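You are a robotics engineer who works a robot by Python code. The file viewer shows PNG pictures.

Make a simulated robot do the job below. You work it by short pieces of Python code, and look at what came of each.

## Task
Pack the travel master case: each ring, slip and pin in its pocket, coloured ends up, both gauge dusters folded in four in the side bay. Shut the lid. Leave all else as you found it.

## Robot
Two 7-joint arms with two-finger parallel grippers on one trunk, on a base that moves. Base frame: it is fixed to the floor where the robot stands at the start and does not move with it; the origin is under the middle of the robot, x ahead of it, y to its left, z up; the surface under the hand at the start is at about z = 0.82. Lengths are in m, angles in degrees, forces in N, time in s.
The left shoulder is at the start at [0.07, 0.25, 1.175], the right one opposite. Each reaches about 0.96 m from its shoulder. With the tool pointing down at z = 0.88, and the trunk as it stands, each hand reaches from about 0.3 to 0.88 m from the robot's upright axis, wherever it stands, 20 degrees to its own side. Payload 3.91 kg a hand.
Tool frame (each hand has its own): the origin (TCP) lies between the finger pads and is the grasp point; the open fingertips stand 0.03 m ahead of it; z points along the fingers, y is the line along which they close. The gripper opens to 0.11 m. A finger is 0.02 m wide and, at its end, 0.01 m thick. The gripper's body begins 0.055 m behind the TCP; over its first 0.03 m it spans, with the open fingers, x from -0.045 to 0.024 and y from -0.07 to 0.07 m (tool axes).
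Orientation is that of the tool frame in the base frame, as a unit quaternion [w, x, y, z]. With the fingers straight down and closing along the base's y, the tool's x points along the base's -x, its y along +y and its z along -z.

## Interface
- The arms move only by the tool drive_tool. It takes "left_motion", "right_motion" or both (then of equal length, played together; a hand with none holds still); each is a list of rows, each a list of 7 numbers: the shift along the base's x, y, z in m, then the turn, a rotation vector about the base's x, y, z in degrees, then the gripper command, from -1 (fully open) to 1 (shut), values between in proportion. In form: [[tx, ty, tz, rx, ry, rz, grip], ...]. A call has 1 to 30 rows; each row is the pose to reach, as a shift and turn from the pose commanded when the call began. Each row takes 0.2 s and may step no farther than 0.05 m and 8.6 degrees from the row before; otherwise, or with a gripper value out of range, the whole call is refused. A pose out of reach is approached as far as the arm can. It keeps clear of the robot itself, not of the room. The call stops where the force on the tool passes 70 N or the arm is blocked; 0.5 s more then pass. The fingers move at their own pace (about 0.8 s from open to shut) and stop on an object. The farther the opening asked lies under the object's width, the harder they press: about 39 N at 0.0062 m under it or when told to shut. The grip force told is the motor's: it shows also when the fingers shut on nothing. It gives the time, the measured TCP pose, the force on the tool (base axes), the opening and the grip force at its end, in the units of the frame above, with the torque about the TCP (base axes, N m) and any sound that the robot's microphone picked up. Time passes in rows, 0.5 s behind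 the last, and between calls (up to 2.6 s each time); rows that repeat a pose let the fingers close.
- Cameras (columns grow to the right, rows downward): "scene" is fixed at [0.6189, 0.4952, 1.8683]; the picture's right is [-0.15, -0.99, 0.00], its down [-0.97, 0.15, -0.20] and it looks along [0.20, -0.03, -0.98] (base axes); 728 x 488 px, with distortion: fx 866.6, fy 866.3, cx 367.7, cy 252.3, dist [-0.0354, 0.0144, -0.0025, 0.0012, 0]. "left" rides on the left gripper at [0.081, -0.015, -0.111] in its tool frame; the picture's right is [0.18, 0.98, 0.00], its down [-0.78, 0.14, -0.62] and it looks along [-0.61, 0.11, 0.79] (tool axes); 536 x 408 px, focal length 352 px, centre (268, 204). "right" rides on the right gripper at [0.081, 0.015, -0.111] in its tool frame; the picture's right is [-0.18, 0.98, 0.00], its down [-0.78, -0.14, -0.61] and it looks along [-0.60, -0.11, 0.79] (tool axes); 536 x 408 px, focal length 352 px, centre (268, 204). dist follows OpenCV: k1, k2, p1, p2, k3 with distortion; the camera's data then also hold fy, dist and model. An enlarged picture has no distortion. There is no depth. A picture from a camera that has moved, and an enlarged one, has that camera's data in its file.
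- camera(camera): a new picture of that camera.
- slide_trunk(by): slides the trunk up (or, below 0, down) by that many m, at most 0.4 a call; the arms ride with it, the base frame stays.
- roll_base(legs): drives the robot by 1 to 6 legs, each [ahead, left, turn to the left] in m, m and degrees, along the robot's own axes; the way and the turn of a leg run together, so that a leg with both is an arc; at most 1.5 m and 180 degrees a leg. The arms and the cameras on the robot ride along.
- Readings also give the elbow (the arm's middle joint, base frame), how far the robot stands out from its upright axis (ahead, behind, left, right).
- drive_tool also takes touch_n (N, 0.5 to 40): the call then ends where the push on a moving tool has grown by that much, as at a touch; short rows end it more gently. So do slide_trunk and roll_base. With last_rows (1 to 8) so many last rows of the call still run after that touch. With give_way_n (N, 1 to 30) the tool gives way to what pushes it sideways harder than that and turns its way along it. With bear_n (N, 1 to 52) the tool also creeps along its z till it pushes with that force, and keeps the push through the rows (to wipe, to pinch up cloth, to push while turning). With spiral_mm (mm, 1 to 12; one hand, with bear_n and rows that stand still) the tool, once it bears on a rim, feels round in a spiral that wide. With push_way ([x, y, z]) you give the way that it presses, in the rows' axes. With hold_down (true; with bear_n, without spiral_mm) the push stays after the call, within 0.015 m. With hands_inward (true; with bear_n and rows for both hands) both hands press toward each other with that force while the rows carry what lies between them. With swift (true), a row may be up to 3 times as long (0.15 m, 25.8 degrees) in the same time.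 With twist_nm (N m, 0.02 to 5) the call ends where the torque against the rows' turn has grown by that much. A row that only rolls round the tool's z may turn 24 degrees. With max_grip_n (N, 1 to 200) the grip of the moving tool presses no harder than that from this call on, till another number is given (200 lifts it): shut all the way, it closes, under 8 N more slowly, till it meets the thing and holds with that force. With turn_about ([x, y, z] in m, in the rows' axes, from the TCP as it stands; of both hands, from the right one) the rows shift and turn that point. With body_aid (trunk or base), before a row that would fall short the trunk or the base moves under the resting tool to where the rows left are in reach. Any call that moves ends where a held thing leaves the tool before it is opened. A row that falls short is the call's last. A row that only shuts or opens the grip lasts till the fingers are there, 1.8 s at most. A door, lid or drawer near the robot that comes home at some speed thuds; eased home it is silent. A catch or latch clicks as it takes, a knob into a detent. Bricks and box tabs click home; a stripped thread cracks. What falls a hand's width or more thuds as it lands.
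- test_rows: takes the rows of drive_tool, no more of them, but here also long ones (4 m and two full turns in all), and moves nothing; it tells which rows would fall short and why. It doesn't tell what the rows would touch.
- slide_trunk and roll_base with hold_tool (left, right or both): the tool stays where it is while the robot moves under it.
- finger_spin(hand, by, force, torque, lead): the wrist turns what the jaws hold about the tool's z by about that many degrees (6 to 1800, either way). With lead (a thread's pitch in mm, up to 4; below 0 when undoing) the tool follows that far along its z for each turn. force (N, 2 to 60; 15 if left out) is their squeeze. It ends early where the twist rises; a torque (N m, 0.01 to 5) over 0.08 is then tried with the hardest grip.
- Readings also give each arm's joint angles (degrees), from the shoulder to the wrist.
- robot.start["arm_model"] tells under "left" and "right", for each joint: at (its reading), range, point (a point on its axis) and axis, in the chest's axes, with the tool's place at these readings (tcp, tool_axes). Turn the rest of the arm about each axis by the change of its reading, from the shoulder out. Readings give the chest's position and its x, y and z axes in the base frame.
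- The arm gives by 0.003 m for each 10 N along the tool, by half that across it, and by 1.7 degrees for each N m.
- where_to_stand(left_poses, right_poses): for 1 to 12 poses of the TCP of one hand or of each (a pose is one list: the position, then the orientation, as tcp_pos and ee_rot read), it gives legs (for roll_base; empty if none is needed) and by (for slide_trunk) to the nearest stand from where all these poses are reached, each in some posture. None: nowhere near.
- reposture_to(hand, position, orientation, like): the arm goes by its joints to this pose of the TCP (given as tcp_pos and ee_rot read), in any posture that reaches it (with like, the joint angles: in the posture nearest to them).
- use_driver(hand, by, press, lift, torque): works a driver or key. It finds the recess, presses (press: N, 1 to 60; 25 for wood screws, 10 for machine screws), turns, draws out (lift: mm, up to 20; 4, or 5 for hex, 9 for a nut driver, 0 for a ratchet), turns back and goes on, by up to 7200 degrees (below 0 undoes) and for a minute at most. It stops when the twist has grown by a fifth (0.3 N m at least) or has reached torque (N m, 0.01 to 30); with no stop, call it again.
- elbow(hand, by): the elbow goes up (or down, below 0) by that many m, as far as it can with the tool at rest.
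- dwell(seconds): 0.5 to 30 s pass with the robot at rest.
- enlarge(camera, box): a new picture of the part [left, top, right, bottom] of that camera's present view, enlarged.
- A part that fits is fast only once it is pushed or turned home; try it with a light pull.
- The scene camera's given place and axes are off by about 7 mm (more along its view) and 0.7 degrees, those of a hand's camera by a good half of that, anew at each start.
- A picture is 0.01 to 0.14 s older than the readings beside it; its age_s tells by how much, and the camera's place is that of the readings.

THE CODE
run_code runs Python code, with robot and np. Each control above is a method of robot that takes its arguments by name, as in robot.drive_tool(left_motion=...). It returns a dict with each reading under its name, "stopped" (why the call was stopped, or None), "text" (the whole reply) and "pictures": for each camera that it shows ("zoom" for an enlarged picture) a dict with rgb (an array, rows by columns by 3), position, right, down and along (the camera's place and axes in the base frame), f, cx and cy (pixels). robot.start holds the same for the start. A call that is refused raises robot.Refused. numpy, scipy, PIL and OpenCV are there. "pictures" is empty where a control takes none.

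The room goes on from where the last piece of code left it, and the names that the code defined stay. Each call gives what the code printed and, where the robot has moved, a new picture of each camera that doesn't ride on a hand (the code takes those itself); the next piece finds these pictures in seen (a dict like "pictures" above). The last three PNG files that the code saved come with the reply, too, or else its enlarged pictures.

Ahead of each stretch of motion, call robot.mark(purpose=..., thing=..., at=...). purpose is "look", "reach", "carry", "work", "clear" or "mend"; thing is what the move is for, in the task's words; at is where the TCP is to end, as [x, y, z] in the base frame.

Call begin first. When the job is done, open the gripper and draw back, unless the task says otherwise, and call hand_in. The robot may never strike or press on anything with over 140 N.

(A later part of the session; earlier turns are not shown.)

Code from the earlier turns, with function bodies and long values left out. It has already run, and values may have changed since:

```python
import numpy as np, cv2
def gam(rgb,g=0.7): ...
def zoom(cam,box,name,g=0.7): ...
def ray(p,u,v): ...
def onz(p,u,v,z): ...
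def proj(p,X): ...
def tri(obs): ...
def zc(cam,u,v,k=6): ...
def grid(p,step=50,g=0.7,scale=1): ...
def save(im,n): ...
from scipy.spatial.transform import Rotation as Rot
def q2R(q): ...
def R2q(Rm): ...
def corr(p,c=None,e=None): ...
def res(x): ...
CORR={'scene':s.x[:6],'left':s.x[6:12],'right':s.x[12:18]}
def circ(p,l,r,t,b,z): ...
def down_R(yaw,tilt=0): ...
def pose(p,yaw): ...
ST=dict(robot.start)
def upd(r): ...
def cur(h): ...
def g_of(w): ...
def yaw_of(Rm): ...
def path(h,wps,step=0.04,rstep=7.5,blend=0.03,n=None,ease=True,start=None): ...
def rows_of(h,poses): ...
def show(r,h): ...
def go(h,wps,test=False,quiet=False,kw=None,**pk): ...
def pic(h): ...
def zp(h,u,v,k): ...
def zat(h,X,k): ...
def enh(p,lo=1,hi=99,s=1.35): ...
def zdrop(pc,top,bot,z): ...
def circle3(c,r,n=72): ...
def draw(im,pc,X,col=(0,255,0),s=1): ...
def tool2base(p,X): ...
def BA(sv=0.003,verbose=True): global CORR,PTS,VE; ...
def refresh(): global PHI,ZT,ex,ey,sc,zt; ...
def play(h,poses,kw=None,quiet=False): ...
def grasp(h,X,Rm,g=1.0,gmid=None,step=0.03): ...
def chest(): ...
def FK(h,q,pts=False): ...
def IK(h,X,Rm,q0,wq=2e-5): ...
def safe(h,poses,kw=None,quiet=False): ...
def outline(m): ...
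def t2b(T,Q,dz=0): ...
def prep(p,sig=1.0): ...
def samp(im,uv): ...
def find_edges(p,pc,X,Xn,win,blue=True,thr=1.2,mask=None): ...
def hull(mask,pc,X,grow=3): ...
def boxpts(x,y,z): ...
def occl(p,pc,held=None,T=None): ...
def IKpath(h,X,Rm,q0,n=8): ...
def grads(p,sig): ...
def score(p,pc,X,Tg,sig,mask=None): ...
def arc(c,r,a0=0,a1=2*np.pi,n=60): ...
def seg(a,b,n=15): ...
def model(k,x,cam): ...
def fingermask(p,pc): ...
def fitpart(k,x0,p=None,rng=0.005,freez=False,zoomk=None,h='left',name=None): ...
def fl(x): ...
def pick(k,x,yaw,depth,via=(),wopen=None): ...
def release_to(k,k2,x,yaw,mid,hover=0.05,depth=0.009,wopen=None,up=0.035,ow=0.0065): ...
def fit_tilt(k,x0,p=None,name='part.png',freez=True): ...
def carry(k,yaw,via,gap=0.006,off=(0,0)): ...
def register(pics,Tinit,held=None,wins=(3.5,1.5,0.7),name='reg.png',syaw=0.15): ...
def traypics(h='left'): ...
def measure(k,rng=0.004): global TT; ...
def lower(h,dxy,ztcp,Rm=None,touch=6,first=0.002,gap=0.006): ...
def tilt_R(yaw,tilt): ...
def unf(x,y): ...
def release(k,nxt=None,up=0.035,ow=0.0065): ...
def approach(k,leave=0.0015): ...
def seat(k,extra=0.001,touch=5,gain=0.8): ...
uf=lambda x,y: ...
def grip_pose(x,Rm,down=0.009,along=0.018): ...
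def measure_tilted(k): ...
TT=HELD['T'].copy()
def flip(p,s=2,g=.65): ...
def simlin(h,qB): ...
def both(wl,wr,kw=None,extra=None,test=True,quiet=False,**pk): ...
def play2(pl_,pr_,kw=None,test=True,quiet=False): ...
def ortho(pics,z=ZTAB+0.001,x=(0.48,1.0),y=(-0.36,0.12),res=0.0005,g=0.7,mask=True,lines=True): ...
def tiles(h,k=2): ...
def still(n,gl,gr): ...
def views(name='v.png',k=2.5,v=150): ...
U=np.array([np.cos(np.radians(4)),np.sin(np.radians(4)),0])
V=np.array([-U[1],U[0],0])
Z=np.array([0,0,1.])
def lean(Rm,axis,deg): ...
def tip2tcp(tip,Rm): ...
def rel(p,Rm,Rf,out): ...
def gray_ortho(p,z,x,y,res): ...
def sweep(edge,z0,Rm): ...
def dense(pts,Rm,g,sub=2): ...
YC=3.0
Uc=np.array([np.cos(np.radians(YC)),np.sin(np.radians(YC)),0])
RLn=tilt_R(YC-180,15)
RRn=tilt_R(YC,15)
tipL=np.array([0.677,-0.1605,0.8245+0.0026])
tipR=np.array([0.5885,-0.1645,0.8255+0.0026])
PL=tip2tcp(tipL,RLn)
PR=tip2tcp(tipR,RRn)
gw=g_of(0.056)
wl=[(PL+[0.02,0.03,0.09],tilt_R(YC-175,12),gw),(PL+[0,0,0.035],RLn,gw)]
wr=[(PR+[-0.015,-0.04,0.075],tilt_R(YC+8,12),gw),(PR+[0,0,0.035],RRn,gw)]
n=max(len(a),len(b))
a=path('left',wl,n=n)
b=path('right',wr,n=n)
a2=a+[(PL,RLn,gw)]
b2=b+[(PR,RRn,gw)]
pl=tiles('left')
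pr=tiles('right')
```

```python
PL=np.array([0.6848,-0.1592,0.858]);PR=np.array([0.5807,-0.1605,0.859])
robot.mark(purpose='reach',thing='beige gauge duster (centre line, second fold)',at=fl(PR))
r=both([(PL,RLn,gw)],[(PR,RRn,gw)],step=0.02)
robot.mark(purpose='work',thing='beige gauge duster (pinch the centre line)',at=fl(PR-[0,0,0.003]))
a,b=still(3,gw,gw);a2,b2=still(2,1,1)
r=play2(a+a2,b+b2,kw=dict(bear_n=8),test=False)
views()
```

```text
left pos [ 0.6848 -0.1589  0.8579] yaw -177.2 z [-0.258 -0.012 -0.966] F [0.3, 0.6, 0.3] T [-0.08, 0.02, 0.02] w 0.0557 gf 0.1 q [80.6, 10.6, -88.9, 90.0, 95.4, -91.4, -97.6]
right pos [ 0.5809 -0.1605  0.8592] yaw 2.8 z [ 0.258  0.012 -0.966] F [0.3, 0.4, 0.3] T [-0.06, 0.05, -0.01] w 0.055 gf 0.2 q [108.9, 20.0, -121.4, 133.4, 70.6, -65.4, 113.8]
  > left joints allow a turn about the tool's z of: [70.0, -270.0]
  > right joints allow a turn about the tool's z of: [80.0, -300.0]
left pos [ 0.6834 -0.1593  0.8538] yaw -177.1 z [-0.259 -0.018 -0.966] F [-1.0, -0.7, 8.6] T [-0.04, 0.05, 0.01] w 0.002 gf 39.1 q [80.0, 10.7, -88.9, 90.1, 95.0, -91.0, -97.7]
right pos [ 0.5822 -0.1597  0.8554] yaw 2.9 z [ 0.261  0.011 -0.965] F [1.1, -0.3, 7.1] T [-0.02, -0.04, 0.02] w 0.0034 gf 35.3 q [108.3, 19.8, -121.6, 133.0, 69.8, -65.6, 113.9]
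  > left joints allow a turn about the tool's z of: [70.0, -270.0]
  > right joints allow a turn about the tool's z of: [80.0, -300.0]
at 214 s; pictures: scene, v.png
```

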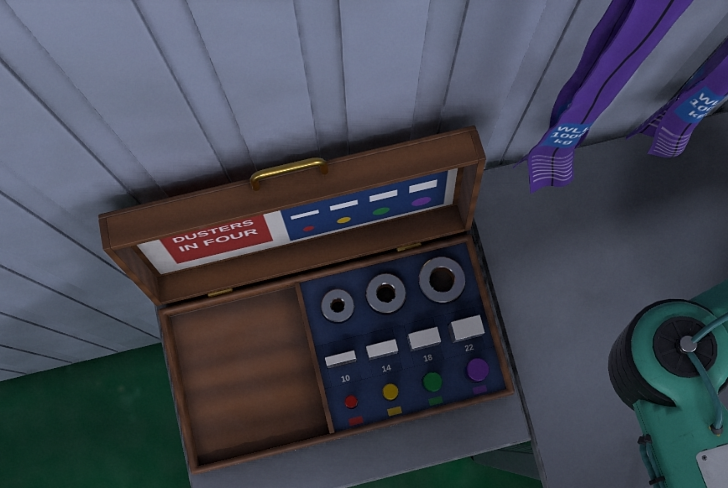

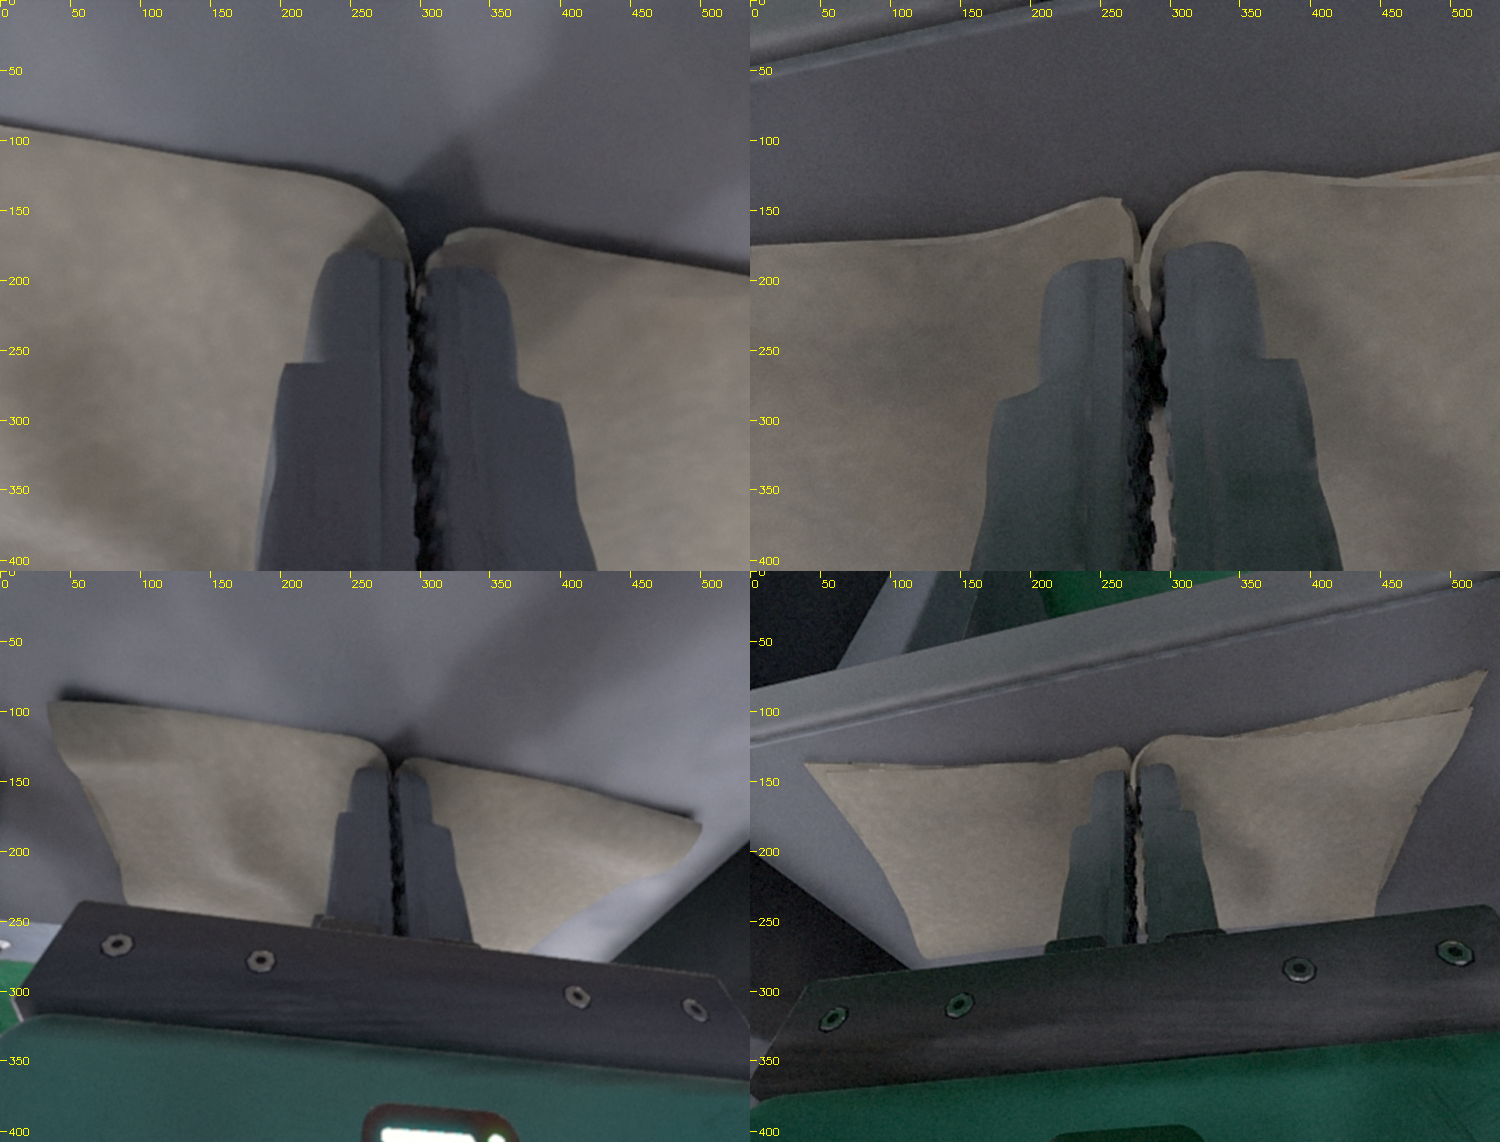

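```python
save(np.hstack([grid(zp('left',275,145,6),scale=1.6,g=0.5),grid(zp('right',272,145,6),scale=1.6,g=0.5)]),'z.png')
pl=tiles('left');pr=tiles('right')
save(np.hstack([ortho(pl,z=0.824,x=(0.5,0.8),y=(-0.34,0.02),res=0.0004),ortho(pr,z=0.824,x=(0.5,0.8),y=(-0.34,0.02),res=0.0004)]),'o.png')
```

```text
at 214 s; pictures: z.png, o.png
```

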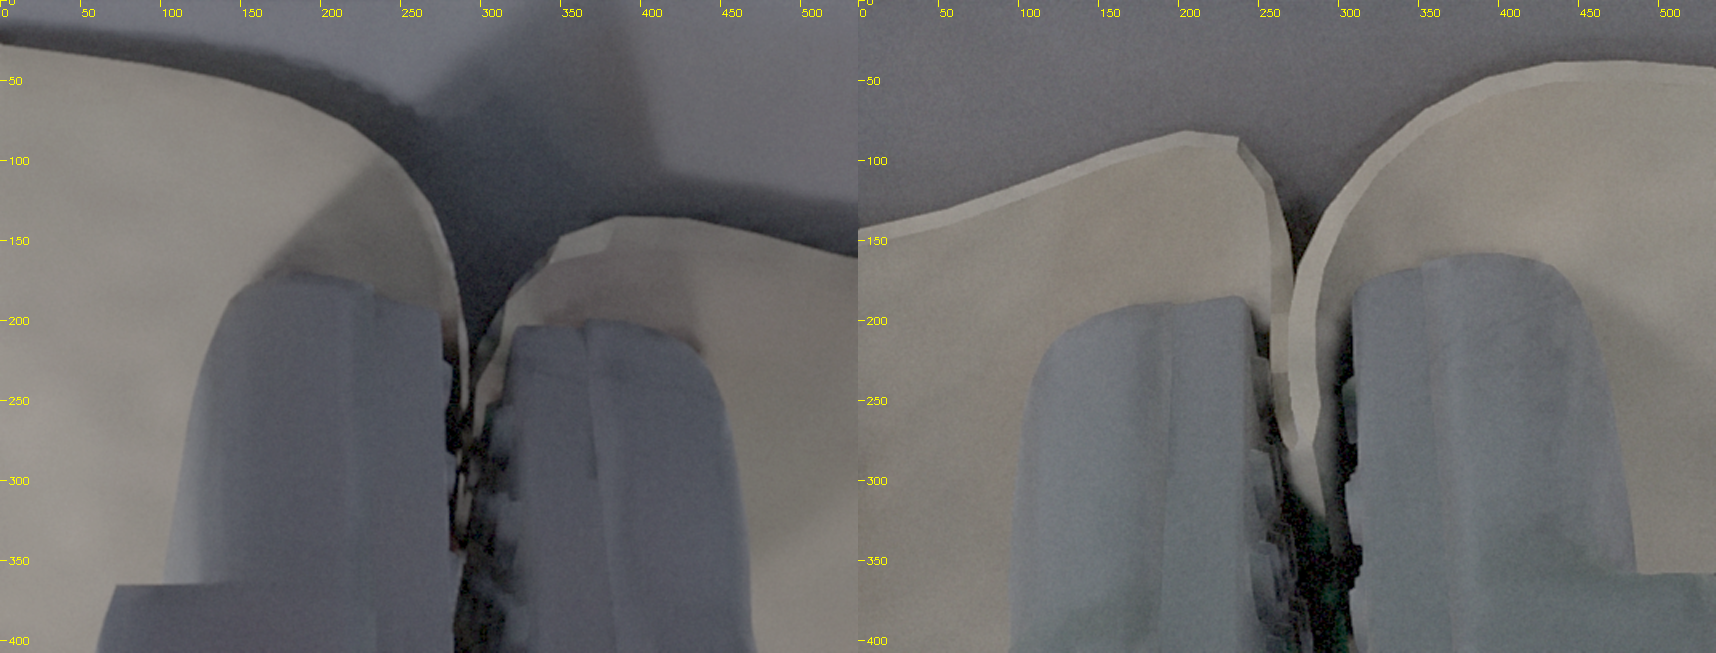

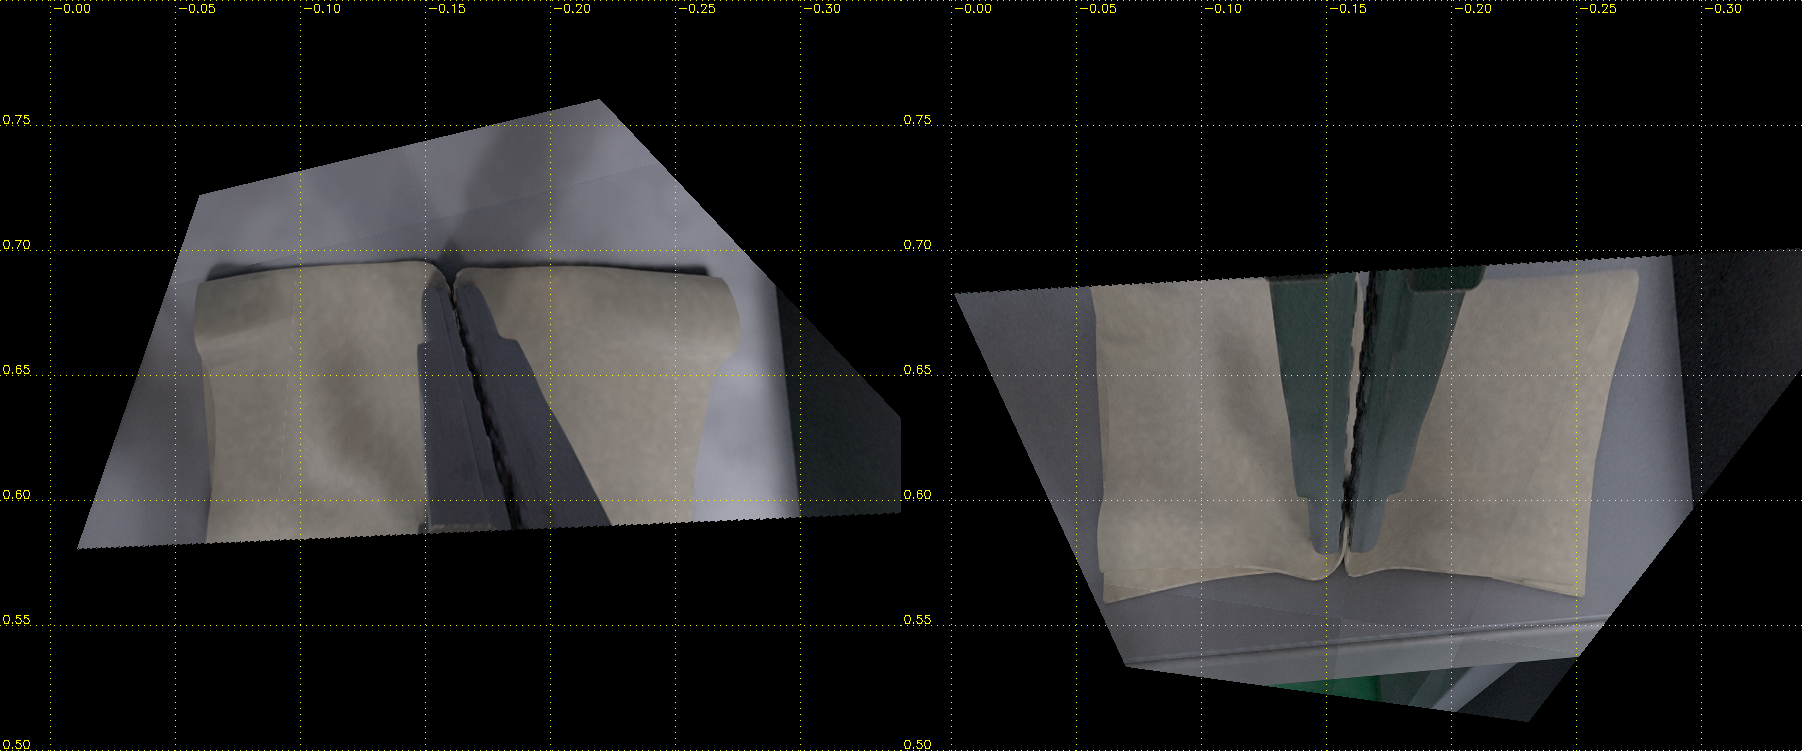

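```python
pL0,_=cur('left');pR0,_=cur('right')
d=np.array([0,0,0.15])
robot.mark(purpose='work',thing='beige gauge duster (lift so that it folds in four)',at=fl(pR0+d))
r=both([(PL+d-[0,0,0.003],RLn,1)],[(PR+d-[0,0,0.003],RRn,1)],step=0.02)
views(k=2)
```

```text
left pos [ 0.6847 -0.1592  1.0015] yaw -177.2 z [-0.26  -0.007 -0.966] F [0.1, 0.1, -0.3] T [-0.02, 0.08, -0.01] w 0.002 gf 38.7 q [90.7, 9.9, -80.3, 90.1, 105.7, -101.5, -93.9]
right pos [ 0.5814 -0.1611  1.003 ] yaw 3.0 z [ 0.256  0.015 -0.967] F [0.7, 0.1, -0.5] T [-0.01, 0.0, 0.03] w 0.0034 gf 34.4 q [124.0, 26.2, -108.2, 133.5, 95.9, -70.8, 100.6]
  > left joints allow a turn about the tool's z of: [80.0, -300.0]
  > right joints allow a turn about the tool's z of: [70.0, -270.0]
at 217 s; pictures: scene, v.png
```

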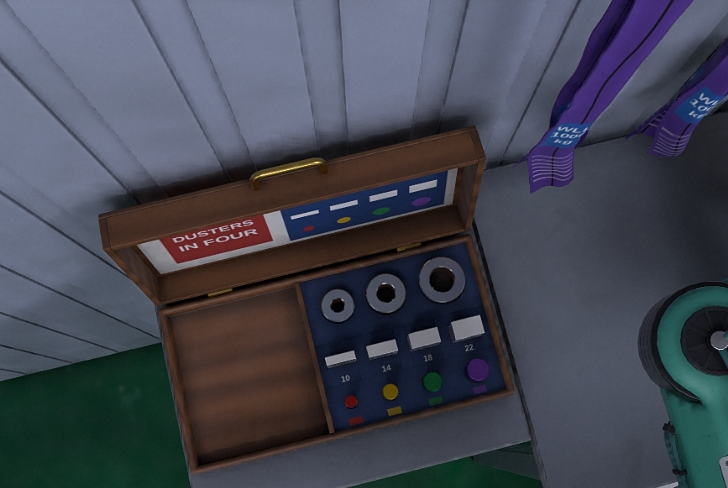

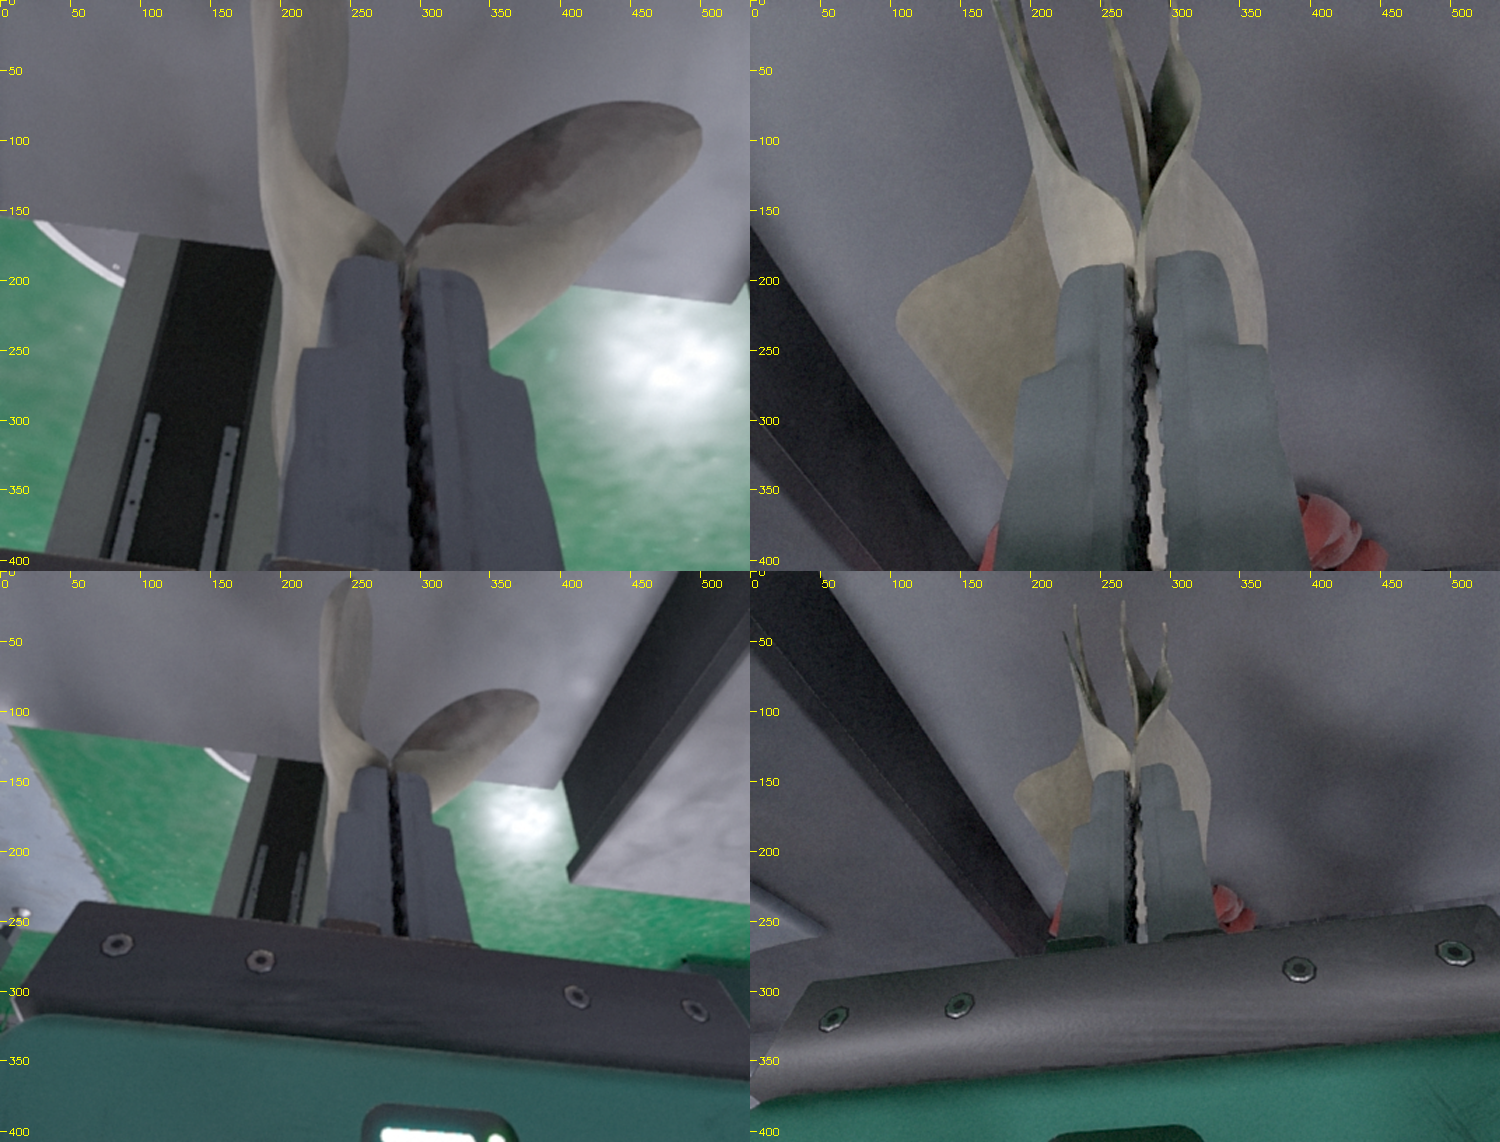

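```python
l=pic('left');rr=pic('right')
print('stuck-out tip',tri([(corr(l),385,97),(corr(rr),188,160)]))
def setpair(pl,Rl,pr,Rr):
    global PAIR
    tl=pl+0.03*Rl[:,2];tr=pr+0.03*Rr[:,2];C=(tl+tr)/2;d=tl-tr;a=np.degrees(np.arctan2(d[1],d[0]))
    M=Rot.from_euler('z',a,degrees=True).as_matrix()
    PAIR=dict(C=C,a=a,l=(M.T@(pl-C),M.T@Rl),r=(M.T@(pr-C),M.T@Rr),d=np.linalg.norm(d));print('pair',C.round(4),round(a,1),round(PAIR['d'],4))
def pair(C,a,t=0):
    """C mid of fingertips, a heading right->left hand, t: roll about that line (+ = wrists toward the robot when a=90)"""
    M=Rot.from_euler('z',a,degrees=True).as_matrix()@Rot.from_euler('x',-t,degrees=True).as_matrix()
    return [(np.array(C)+M@PAIR[k][0],M@PAIR[k][1]) for k in 'lr']
def pairpath(keys,n,g=1,ease=True):
    """keys: list of (C,a,t[,weight]); smooth interpolation to n rows"""
    K=np.array([[*k[0],k[1],k[2]] for k in keys]);w=[k[3] if len(k)>3 else 1 for k in keys[1:]];T=np.r_[0,np.cumsum(w)]
    from scipy.interpolate import PchipInterpolator
    f=PchipInterpolator(T,K);s=np.ones(n)
    if ease: s[0]=0.4;s[1]=0.8;s[-1]=0.35;s[-2]=0.75
    t=np.cumsum(s);t=t/t[-1]*T[-1];L=[];Rr=[]
    for k in f(t):
        a,b=pair(k[:3],k[3],k[4]);L.append((*a,g));Rr.append((*b,g))
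    return L,Rr
setpair(PL+d-[0,0,0.003],RLn,PR+d-[0,0,0.003],RRn)
print(pair([0.7,0.6,0.9],90,30)[0][1][:,2])
AB=90+np.degrees(TT[3]);print(AB,t2b(TT,[[0.02,0.255],[-0.0865,0.255]]))
C1=np.array([0.64,-0.01,1.005])
L,Rr=pairpath([(PAIR['C'],PAIR['a'],0),(C1,AB,5)],16)
print(robot.test_rows(left_motion=rows_of('left',L),right_motion=rows_of('right',Rr))['text'])
for by in(0.40,0.45,0.5):
    sh=np.array([0,-(by+0.103),0]);qs={h:np.array(ST[h+'_joint angles']) for h in('left','right')}
    for nm,(C,t) in dict(mid=(C1-sh,5),start=(t2b(TT,[0.02,0.255],0.09)[0],25),end=(t2b(TT,[-0.0865,0.255],0.007)[0],35)).items():
        for h,(P,Rm) in zip(('left','right'),pair(C+sh,AB,t)):
            q,e=IK(h,P,Rm,qs[h]);qs[h]=q;print(by,nm,h,q.round(0),round(e,4),(FK(h,q,True)[2][3]-sh).round(2))
```

```text
stuck-out tip (array([ 0.6662, -0.2327,  0.8851]), [np.float64(0.0007468476623260743), np.float64(0.0007468476623261442)])
pair [ 0.6327 -0.1598  0.9765] 0.3 0.0886
[ 0.4935 -0.2585 -0.8305]
96.09495075758264 [[0.7818 0.6432 0.8399]
 [0.6759 0.6319 0.8399]]
every row is in reach
0.4 mid left [ 92.  50. -74. 128.  97. -87.  -2.] 0.0 [0.53 0.94 1.13]
0.4 mid right [108.  22. -93. 112. 104. -72.  -9.] 0.0 [0.61 0.02 1.23]
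0.4 start left [ 82.  66. -80. 117.  75. -67. -31.] 0.0 [0.43 1.01 1.1 ]
0.4 start right [ 102.   -1. -103.   85.   81.  -60.  -11.] 0.0 [0.64 0.17 1.19]
0.4 end left [ 68.  77. -86. 138.  42. -57. -12.] 0.0 [0.36 1.03 1.08]
0.4 end right [  94.   -1. -108.  106.   50.  -67.   18.] 0.0 [0.65 0.18 1.14]
0.45 mid left [ 92.  50. -74. 128.  97. -87.  -2.] 0.0 [0.53 0.99 1.13]
0.45 mid right [108.  22. -93. 112. 104. -72.  -9.] 0.0 [0.61 0.07 1.23]
0.45 start left [ 83.  60. -80. 119.  72. -70. -24.] 0.0 [0.47 1.04 1.09]
0.45 start right [ 102.    6. -102.   92.   79.  -60.  -11.] 0.0 [0.64 0.17 1.19]
0.45 end left [ 67.  68. -86. 139.  39. -65.  -5.] 0.0 [0.41 1.06 1.05]
0.45 end right [  93.    6. -107.  113.   47.  -68.   17.] 0.0 [0.65 0.17 1.13]
0.5 mid left [ 92.  50. -74. 128.  97. -87.  -2.] 0.0 [0.53 1.04 1.13]
0.5 mid right [108.  22. -93. 112. 104. -72.  -9.] 0.0 [0.61 0.12 1.23]
0.5 start left [ 84.  53. -81. 119.  69. -72. -17.] 0.0 [0.51 1.06 1.09]
0.5 start right [ 102.   14. -102.   98.   78.  -60.  -12.] 0.0 [0.64 0.17 1.19]
0.5 end left [ 69.  59. -87. 139.  36. -72.   1.] 0.0 [0.46 1.08 1.04]
0.5 end right [  91.   14. -107.  119.   45.  -69.   14.] 0.0 [0.64 0.17 1.12]
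at 218 s; pictures: scene
```

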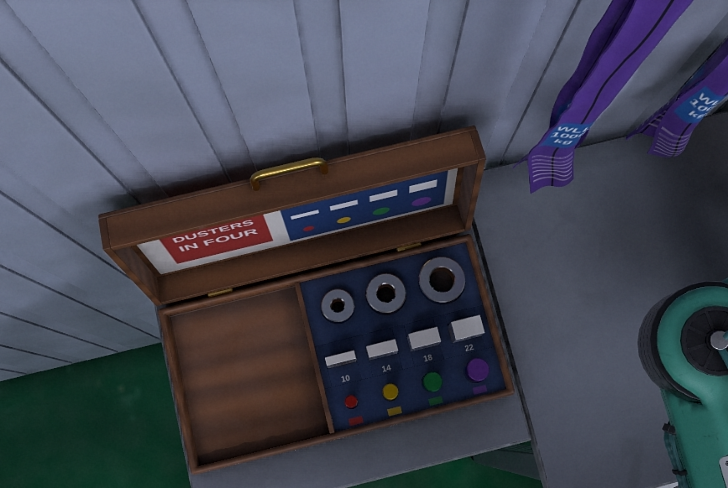

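```python
robot.mark(purpose='carry',thing='beige gauge duster to the side bay',at=fl(Rr[-1][0]))
r=play2(L,Rr)
views(k=2)
save(np.hstack([grid(pic('left'),scale=1.7,g=0.55),grid(pic('right'),scale=1.7,g=0.55)]),'z.png')
```

```text
left pos [0.6315 0.0418 1.0327] yaw -81.2 z [ 0.123 -0.248 -0.961] F [-0.6, 0.7, -0.3] T [-0.13, -0.08, -0.03] w 0.002 gf 39.4 q [95.5, 49.8, -78.0, 128.5, 98.2, -84.9, -1.8]
right pos [ 0.6429 -0.0621  1.0335] yaw 98.7 z [ 0.042  0.264 -0.964] F [0.1, 0.4, -0.1] T [-0.06, 0.02, -0.04] w 0.0032 gf 34.2 q [110.0, 22.0, -95.1, 113.0, 105.4, -69.9, -9.5]
  > left joints allow a turn about the tool's z of: [170.0, -170.0]
  > right joints allow a turn about the tool's z of: [220.0, -160.0]
at 223 s; pictures: scene, v.png, z.png
```

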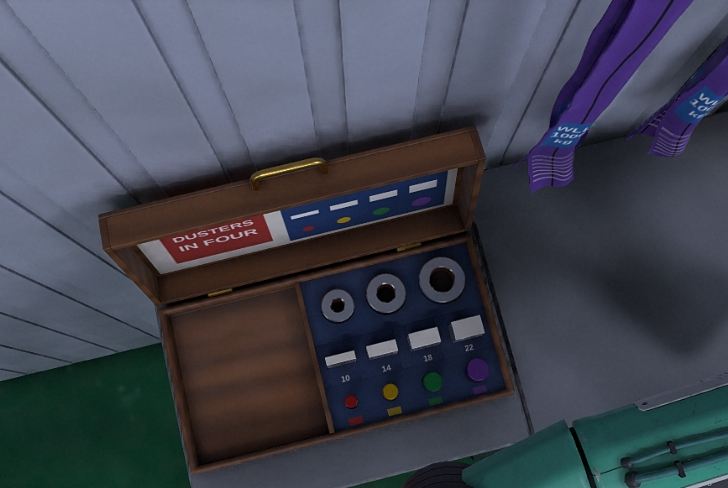

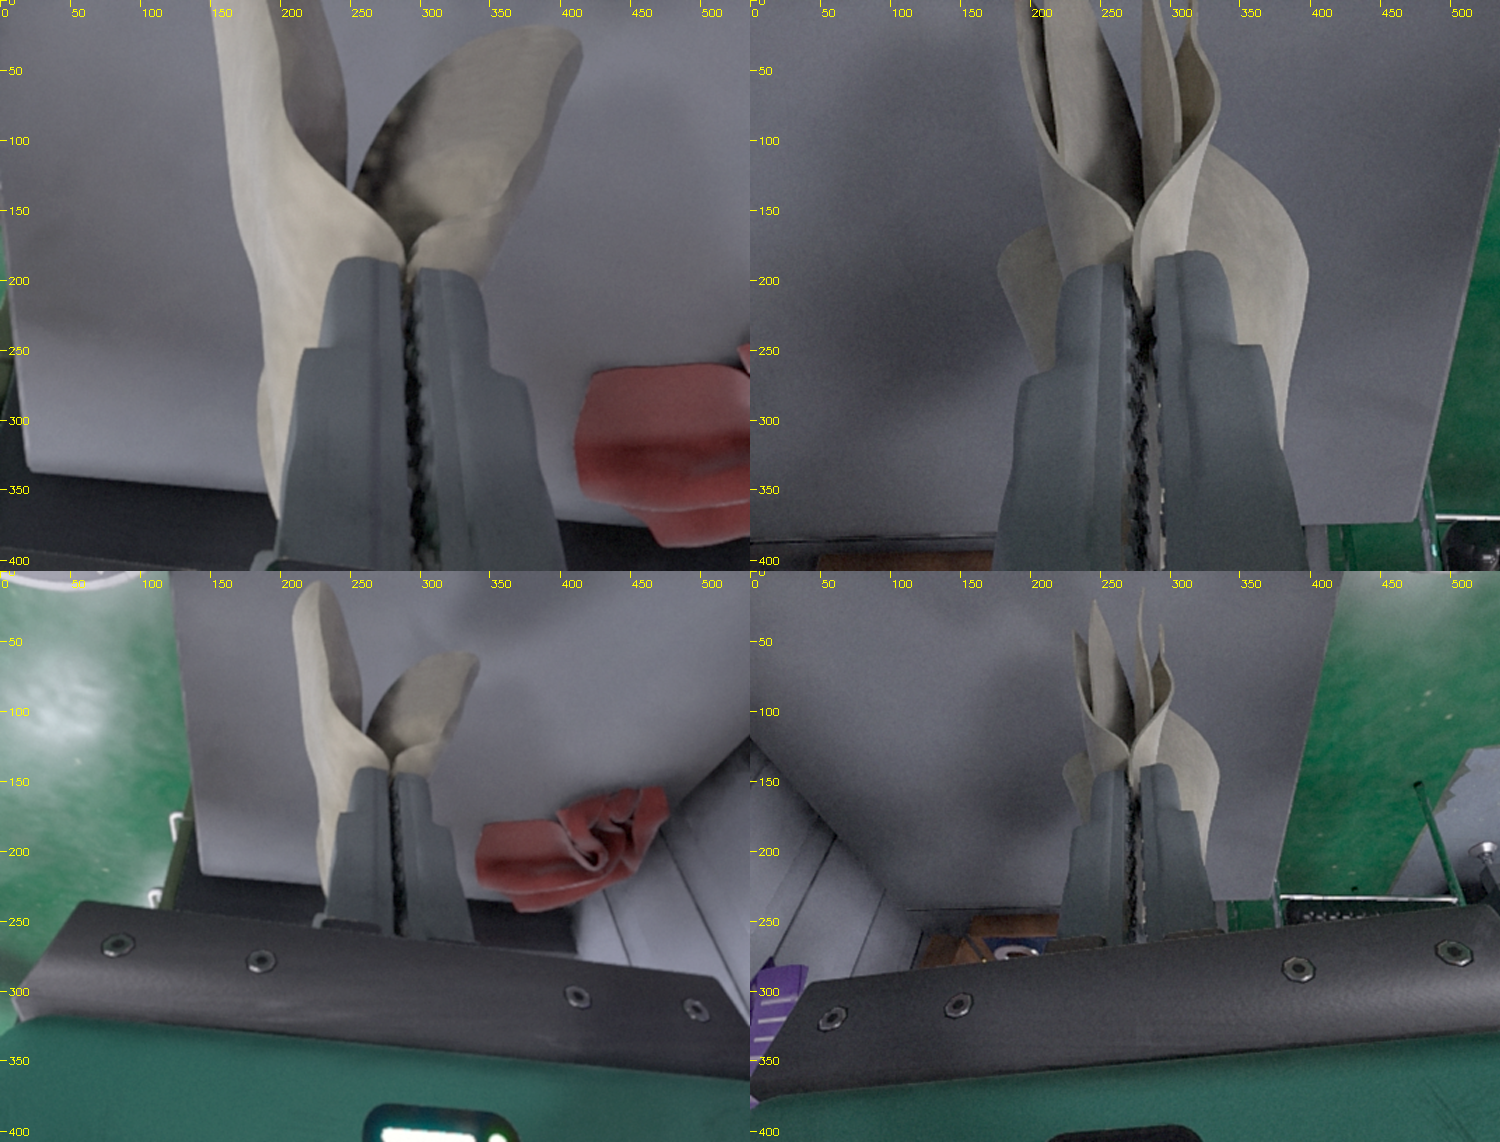

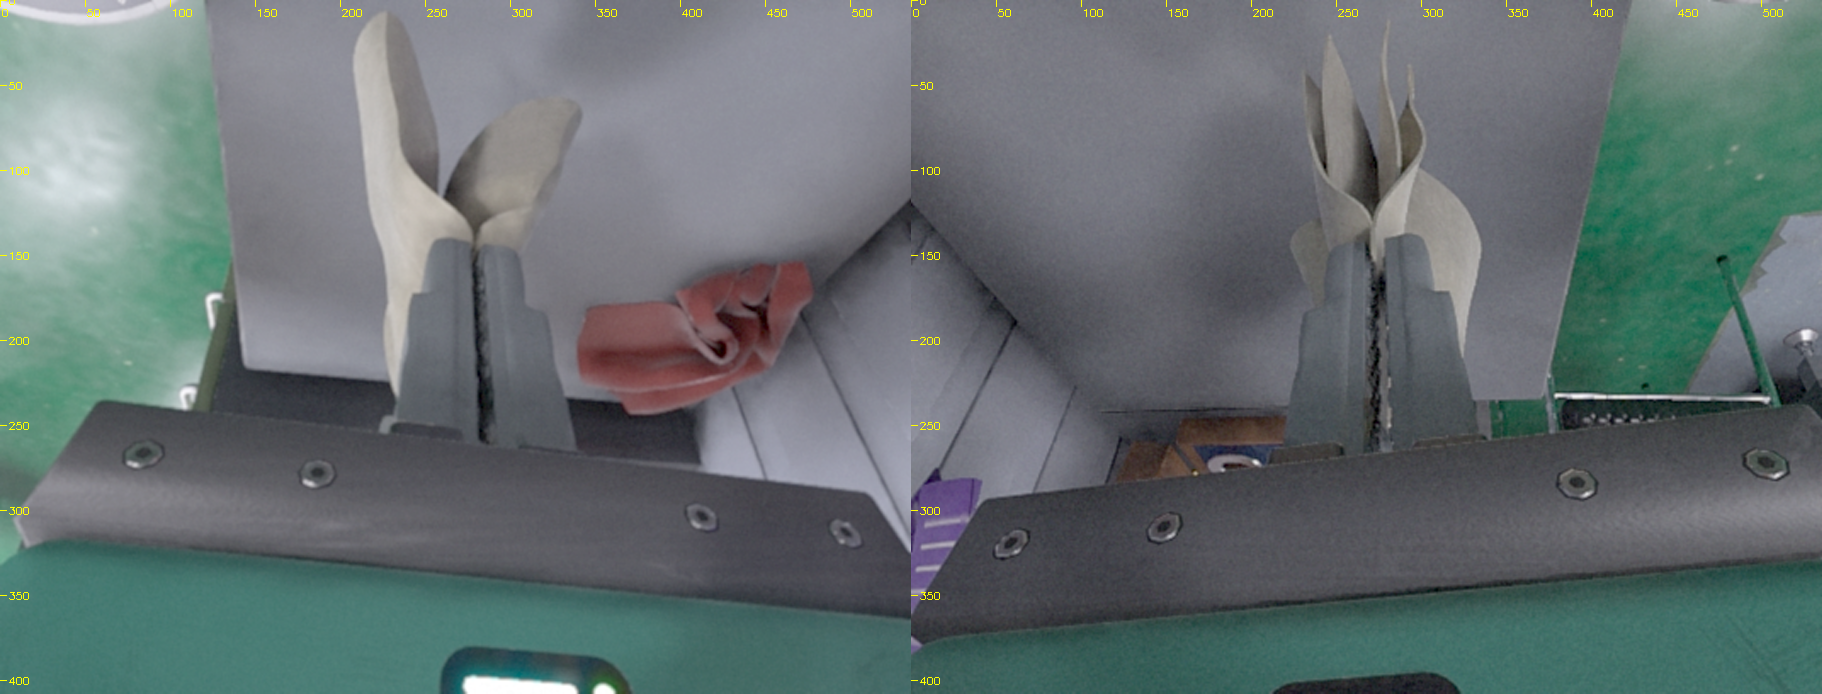

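```python
rr=pic('right');c=corr(rr);print(c['position'])
print('foot',onz(c,477,152,0),'foot2',onz(c,431,227,0))
for z in(0.3,0.45,0.6,0.7,0.8): print(z,onz(c,508,235,z).round(2),onz(c,380,232,z).round(2))
z1=zp('right',450,190,3)
save(grid(z1,scale=2,g=0.5),'z.png')
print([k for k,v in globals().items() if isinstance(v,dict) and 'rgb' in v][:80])
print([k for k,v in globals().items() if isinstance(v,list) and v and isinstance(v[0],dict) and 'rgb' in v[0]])
```

```text
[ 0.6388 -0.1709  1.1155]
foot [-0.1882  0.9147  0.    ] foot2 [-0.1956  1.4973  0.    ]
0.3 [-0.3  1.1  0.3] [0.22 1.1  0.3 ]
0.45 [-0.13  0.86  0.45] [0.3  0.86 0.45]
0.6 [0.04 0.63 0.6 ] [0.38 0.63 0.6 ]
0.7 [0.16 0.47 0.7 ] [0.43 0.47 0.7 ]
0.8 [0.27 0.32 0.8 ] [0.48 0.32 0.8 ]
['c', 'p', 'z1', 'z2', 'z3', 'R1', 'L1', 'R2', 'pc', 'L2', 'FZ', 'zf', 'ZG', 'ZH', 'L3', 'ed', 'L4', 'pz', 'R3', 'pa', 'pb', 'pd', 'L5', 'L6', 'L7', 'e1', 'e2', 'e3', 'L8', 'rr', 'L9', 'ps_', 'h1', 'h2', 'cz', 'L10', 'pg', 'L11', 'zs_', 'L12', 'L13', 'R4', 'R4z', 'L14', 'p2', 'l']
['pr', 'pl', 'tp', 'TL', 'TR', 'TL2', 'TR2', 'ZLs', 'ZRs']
at 223 s; pictures: z.png
```

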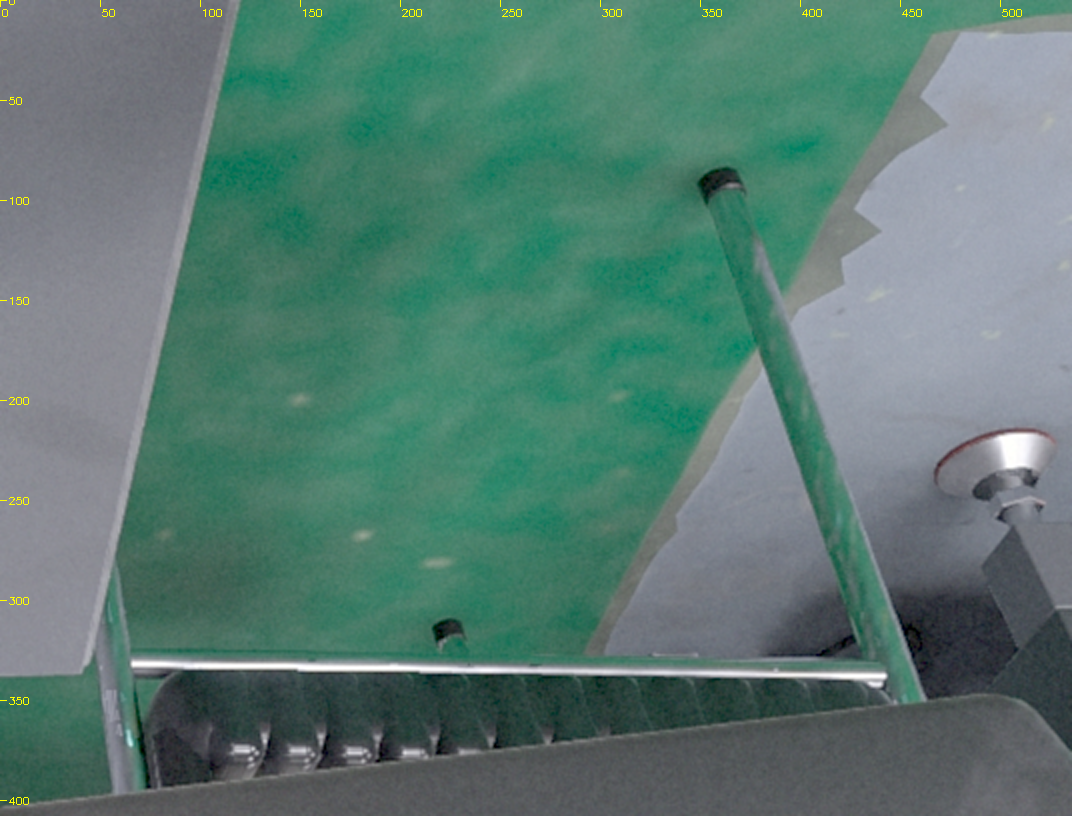

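```python
robot.mark(purpose='carry',thing='beige gauge duster to the side bay',at=fl(cur('right')[0]+[-0.02,0.565,0]))
r=upd(robot.roll_base(legs=[[-0.02,0.565,0]]));show(r,['left','right']);print(ST['robot x, y, heading'])
views(k=2)
save(grid(zp('scene',290,370,2.5),scale=1.5),'s.png')
```

```text
left pos [0.6061 0.6161 1.0331] yaw -80.3 z [ 0.127 -0.244 -0.961] F [-0.4, 0.5, 0.0] T [-0.1, -0.05, -0.03] w 0.002 gf 39.3 q [95.6, 49.7, -78.0, 128.4, 98.2, -85.0, -1.8]
right pos [0.619  0.5123 1.0335] yaw 99.6 z [ 0.037  0.266 -0.963] F [0.2, 0.3, 0.0] T [-0.03, 0.03, -0.04] w 0.0032 gf 33.8 q [110.0, 22.1, -95.1, 113.0, 105.4, -69.9, -9.5]
[0.1562, 0.471, 1.1]
at 227 s; pictures: scene, v.png, s.png
```

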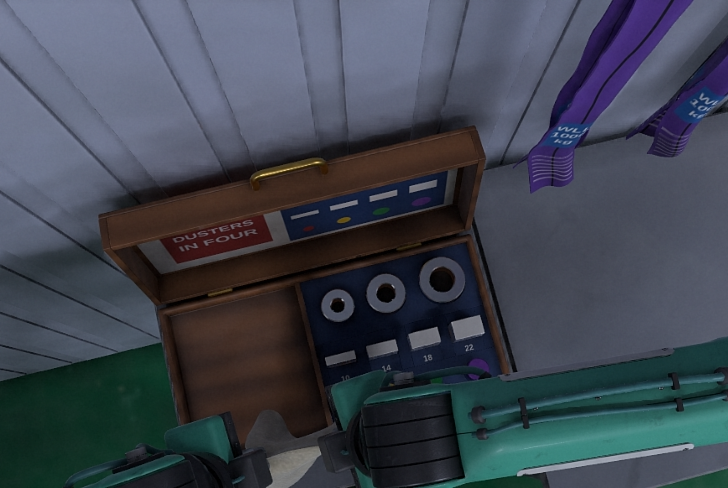

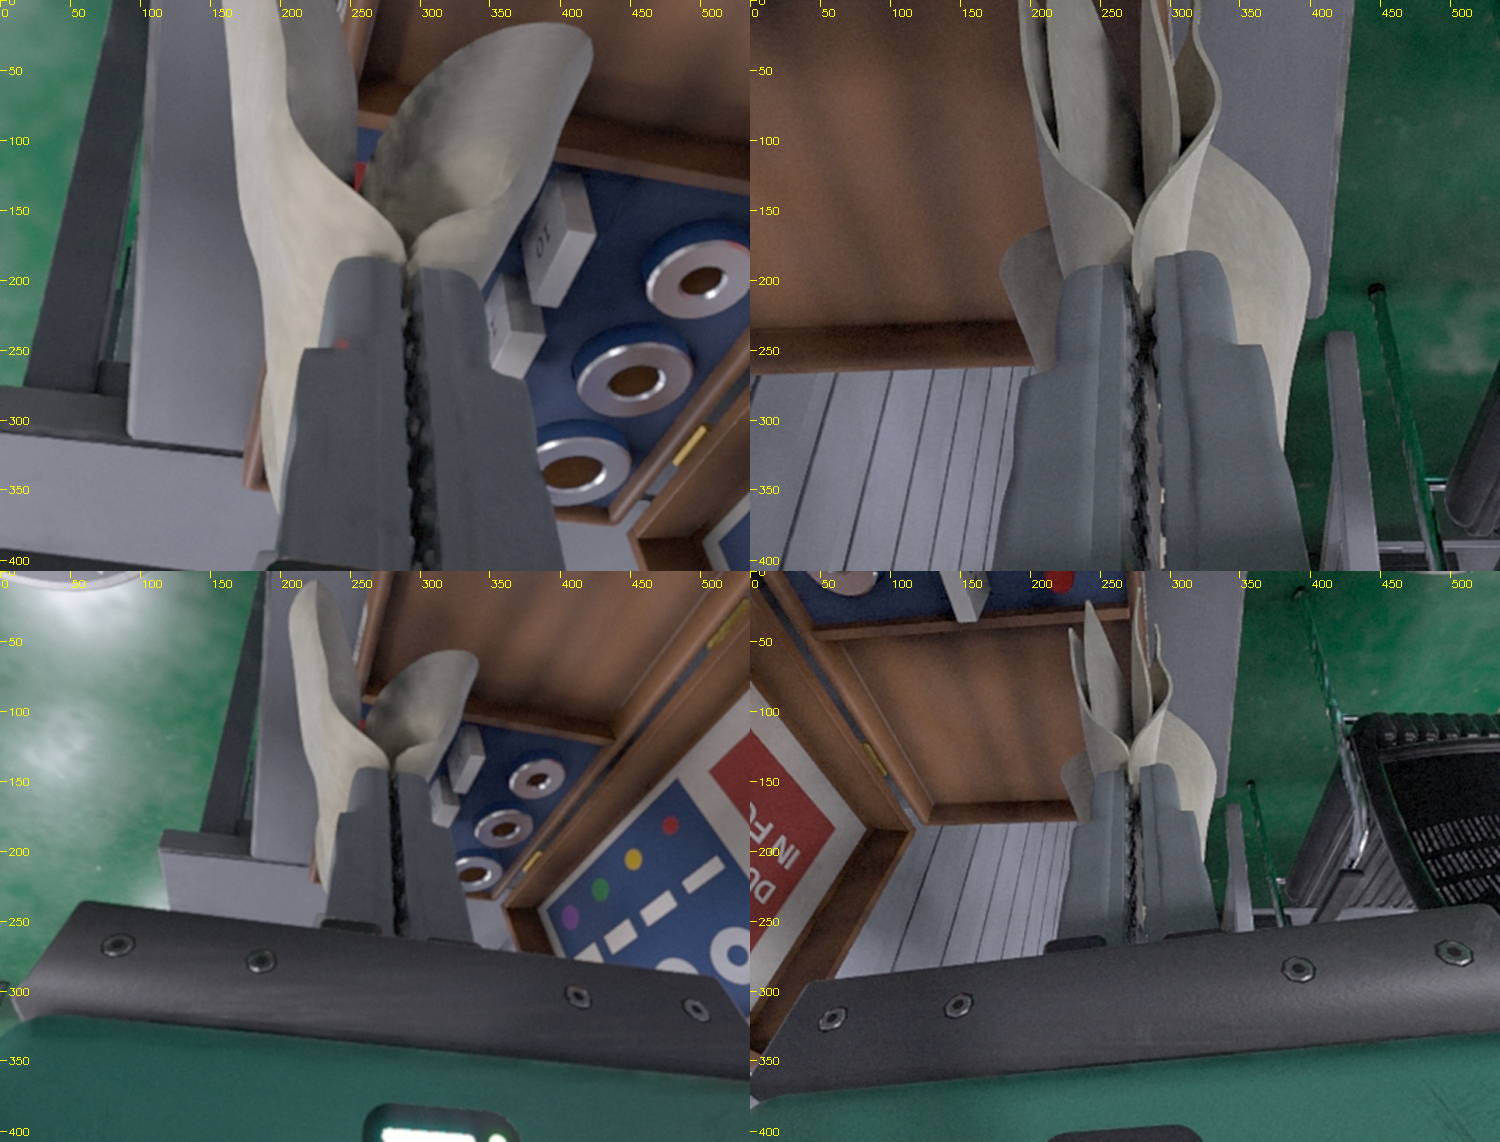

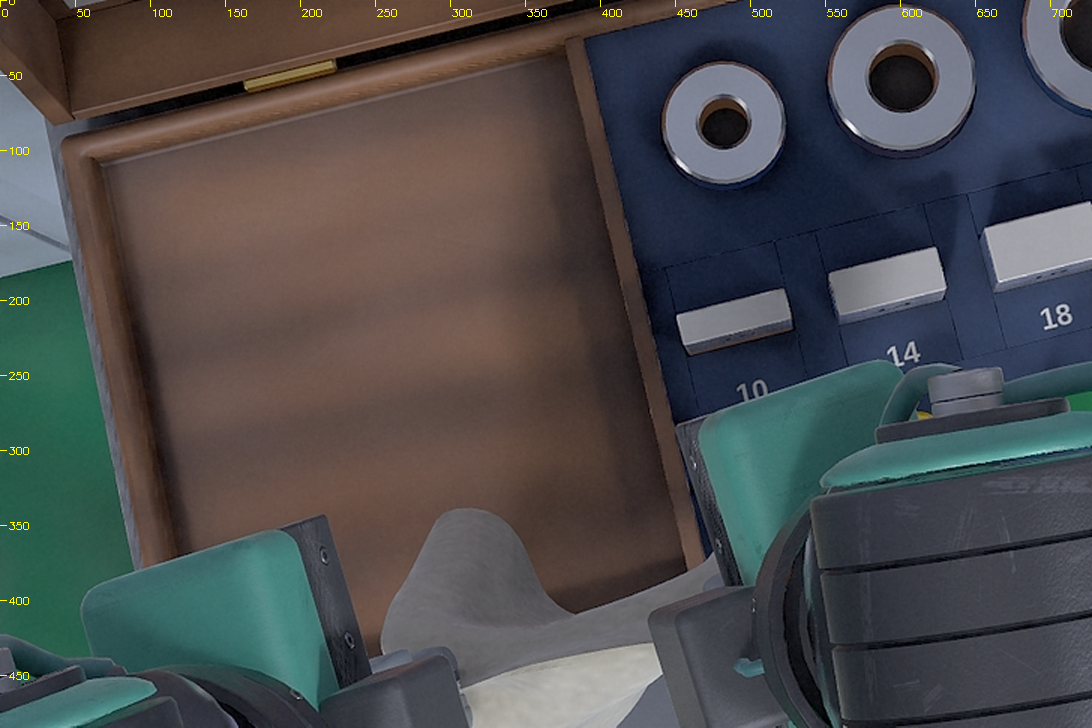

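```python
def bay_overlay(p,scale=1.7,T=None):
    T=TT if T is None else T
    im=grid(p,scale=scale,g=0.6);c=corr(p) if p.get('cam') in CORR else p
    Q=np.array([[-0.1445,0.175],[0.0405,0.175],[0.0405,0.335],[-0.1445,0.335],[-0.1445,0.175]])
    for dz,col in((-0.011,(0,255,0)),(0.0095,(0,255,255))):
        X=t2b(T,Q,dz);D=np.vstack([np.linspace(a,b,25) for a,b in zip(X[:-1],X[1:])])
        for u,v in proj(c,D): 
            if abs(u)<3000 and abs(v)<3000: cv2.circle(im,(int(u*scale),int(v*scale)),1,col,-1)
    return im
save(np.hstack([bay_overlay(pic('left')),bay_overlay(pic('right'))]),'z.png')
save(bay_overlay(zp('scene',270,370,2.5),1.5),'s.png');print(CORR.keys())
```

```text
dict_keys(['scene', 'left', 'right'])
at 227 s; pictures: z.png, s.png
```

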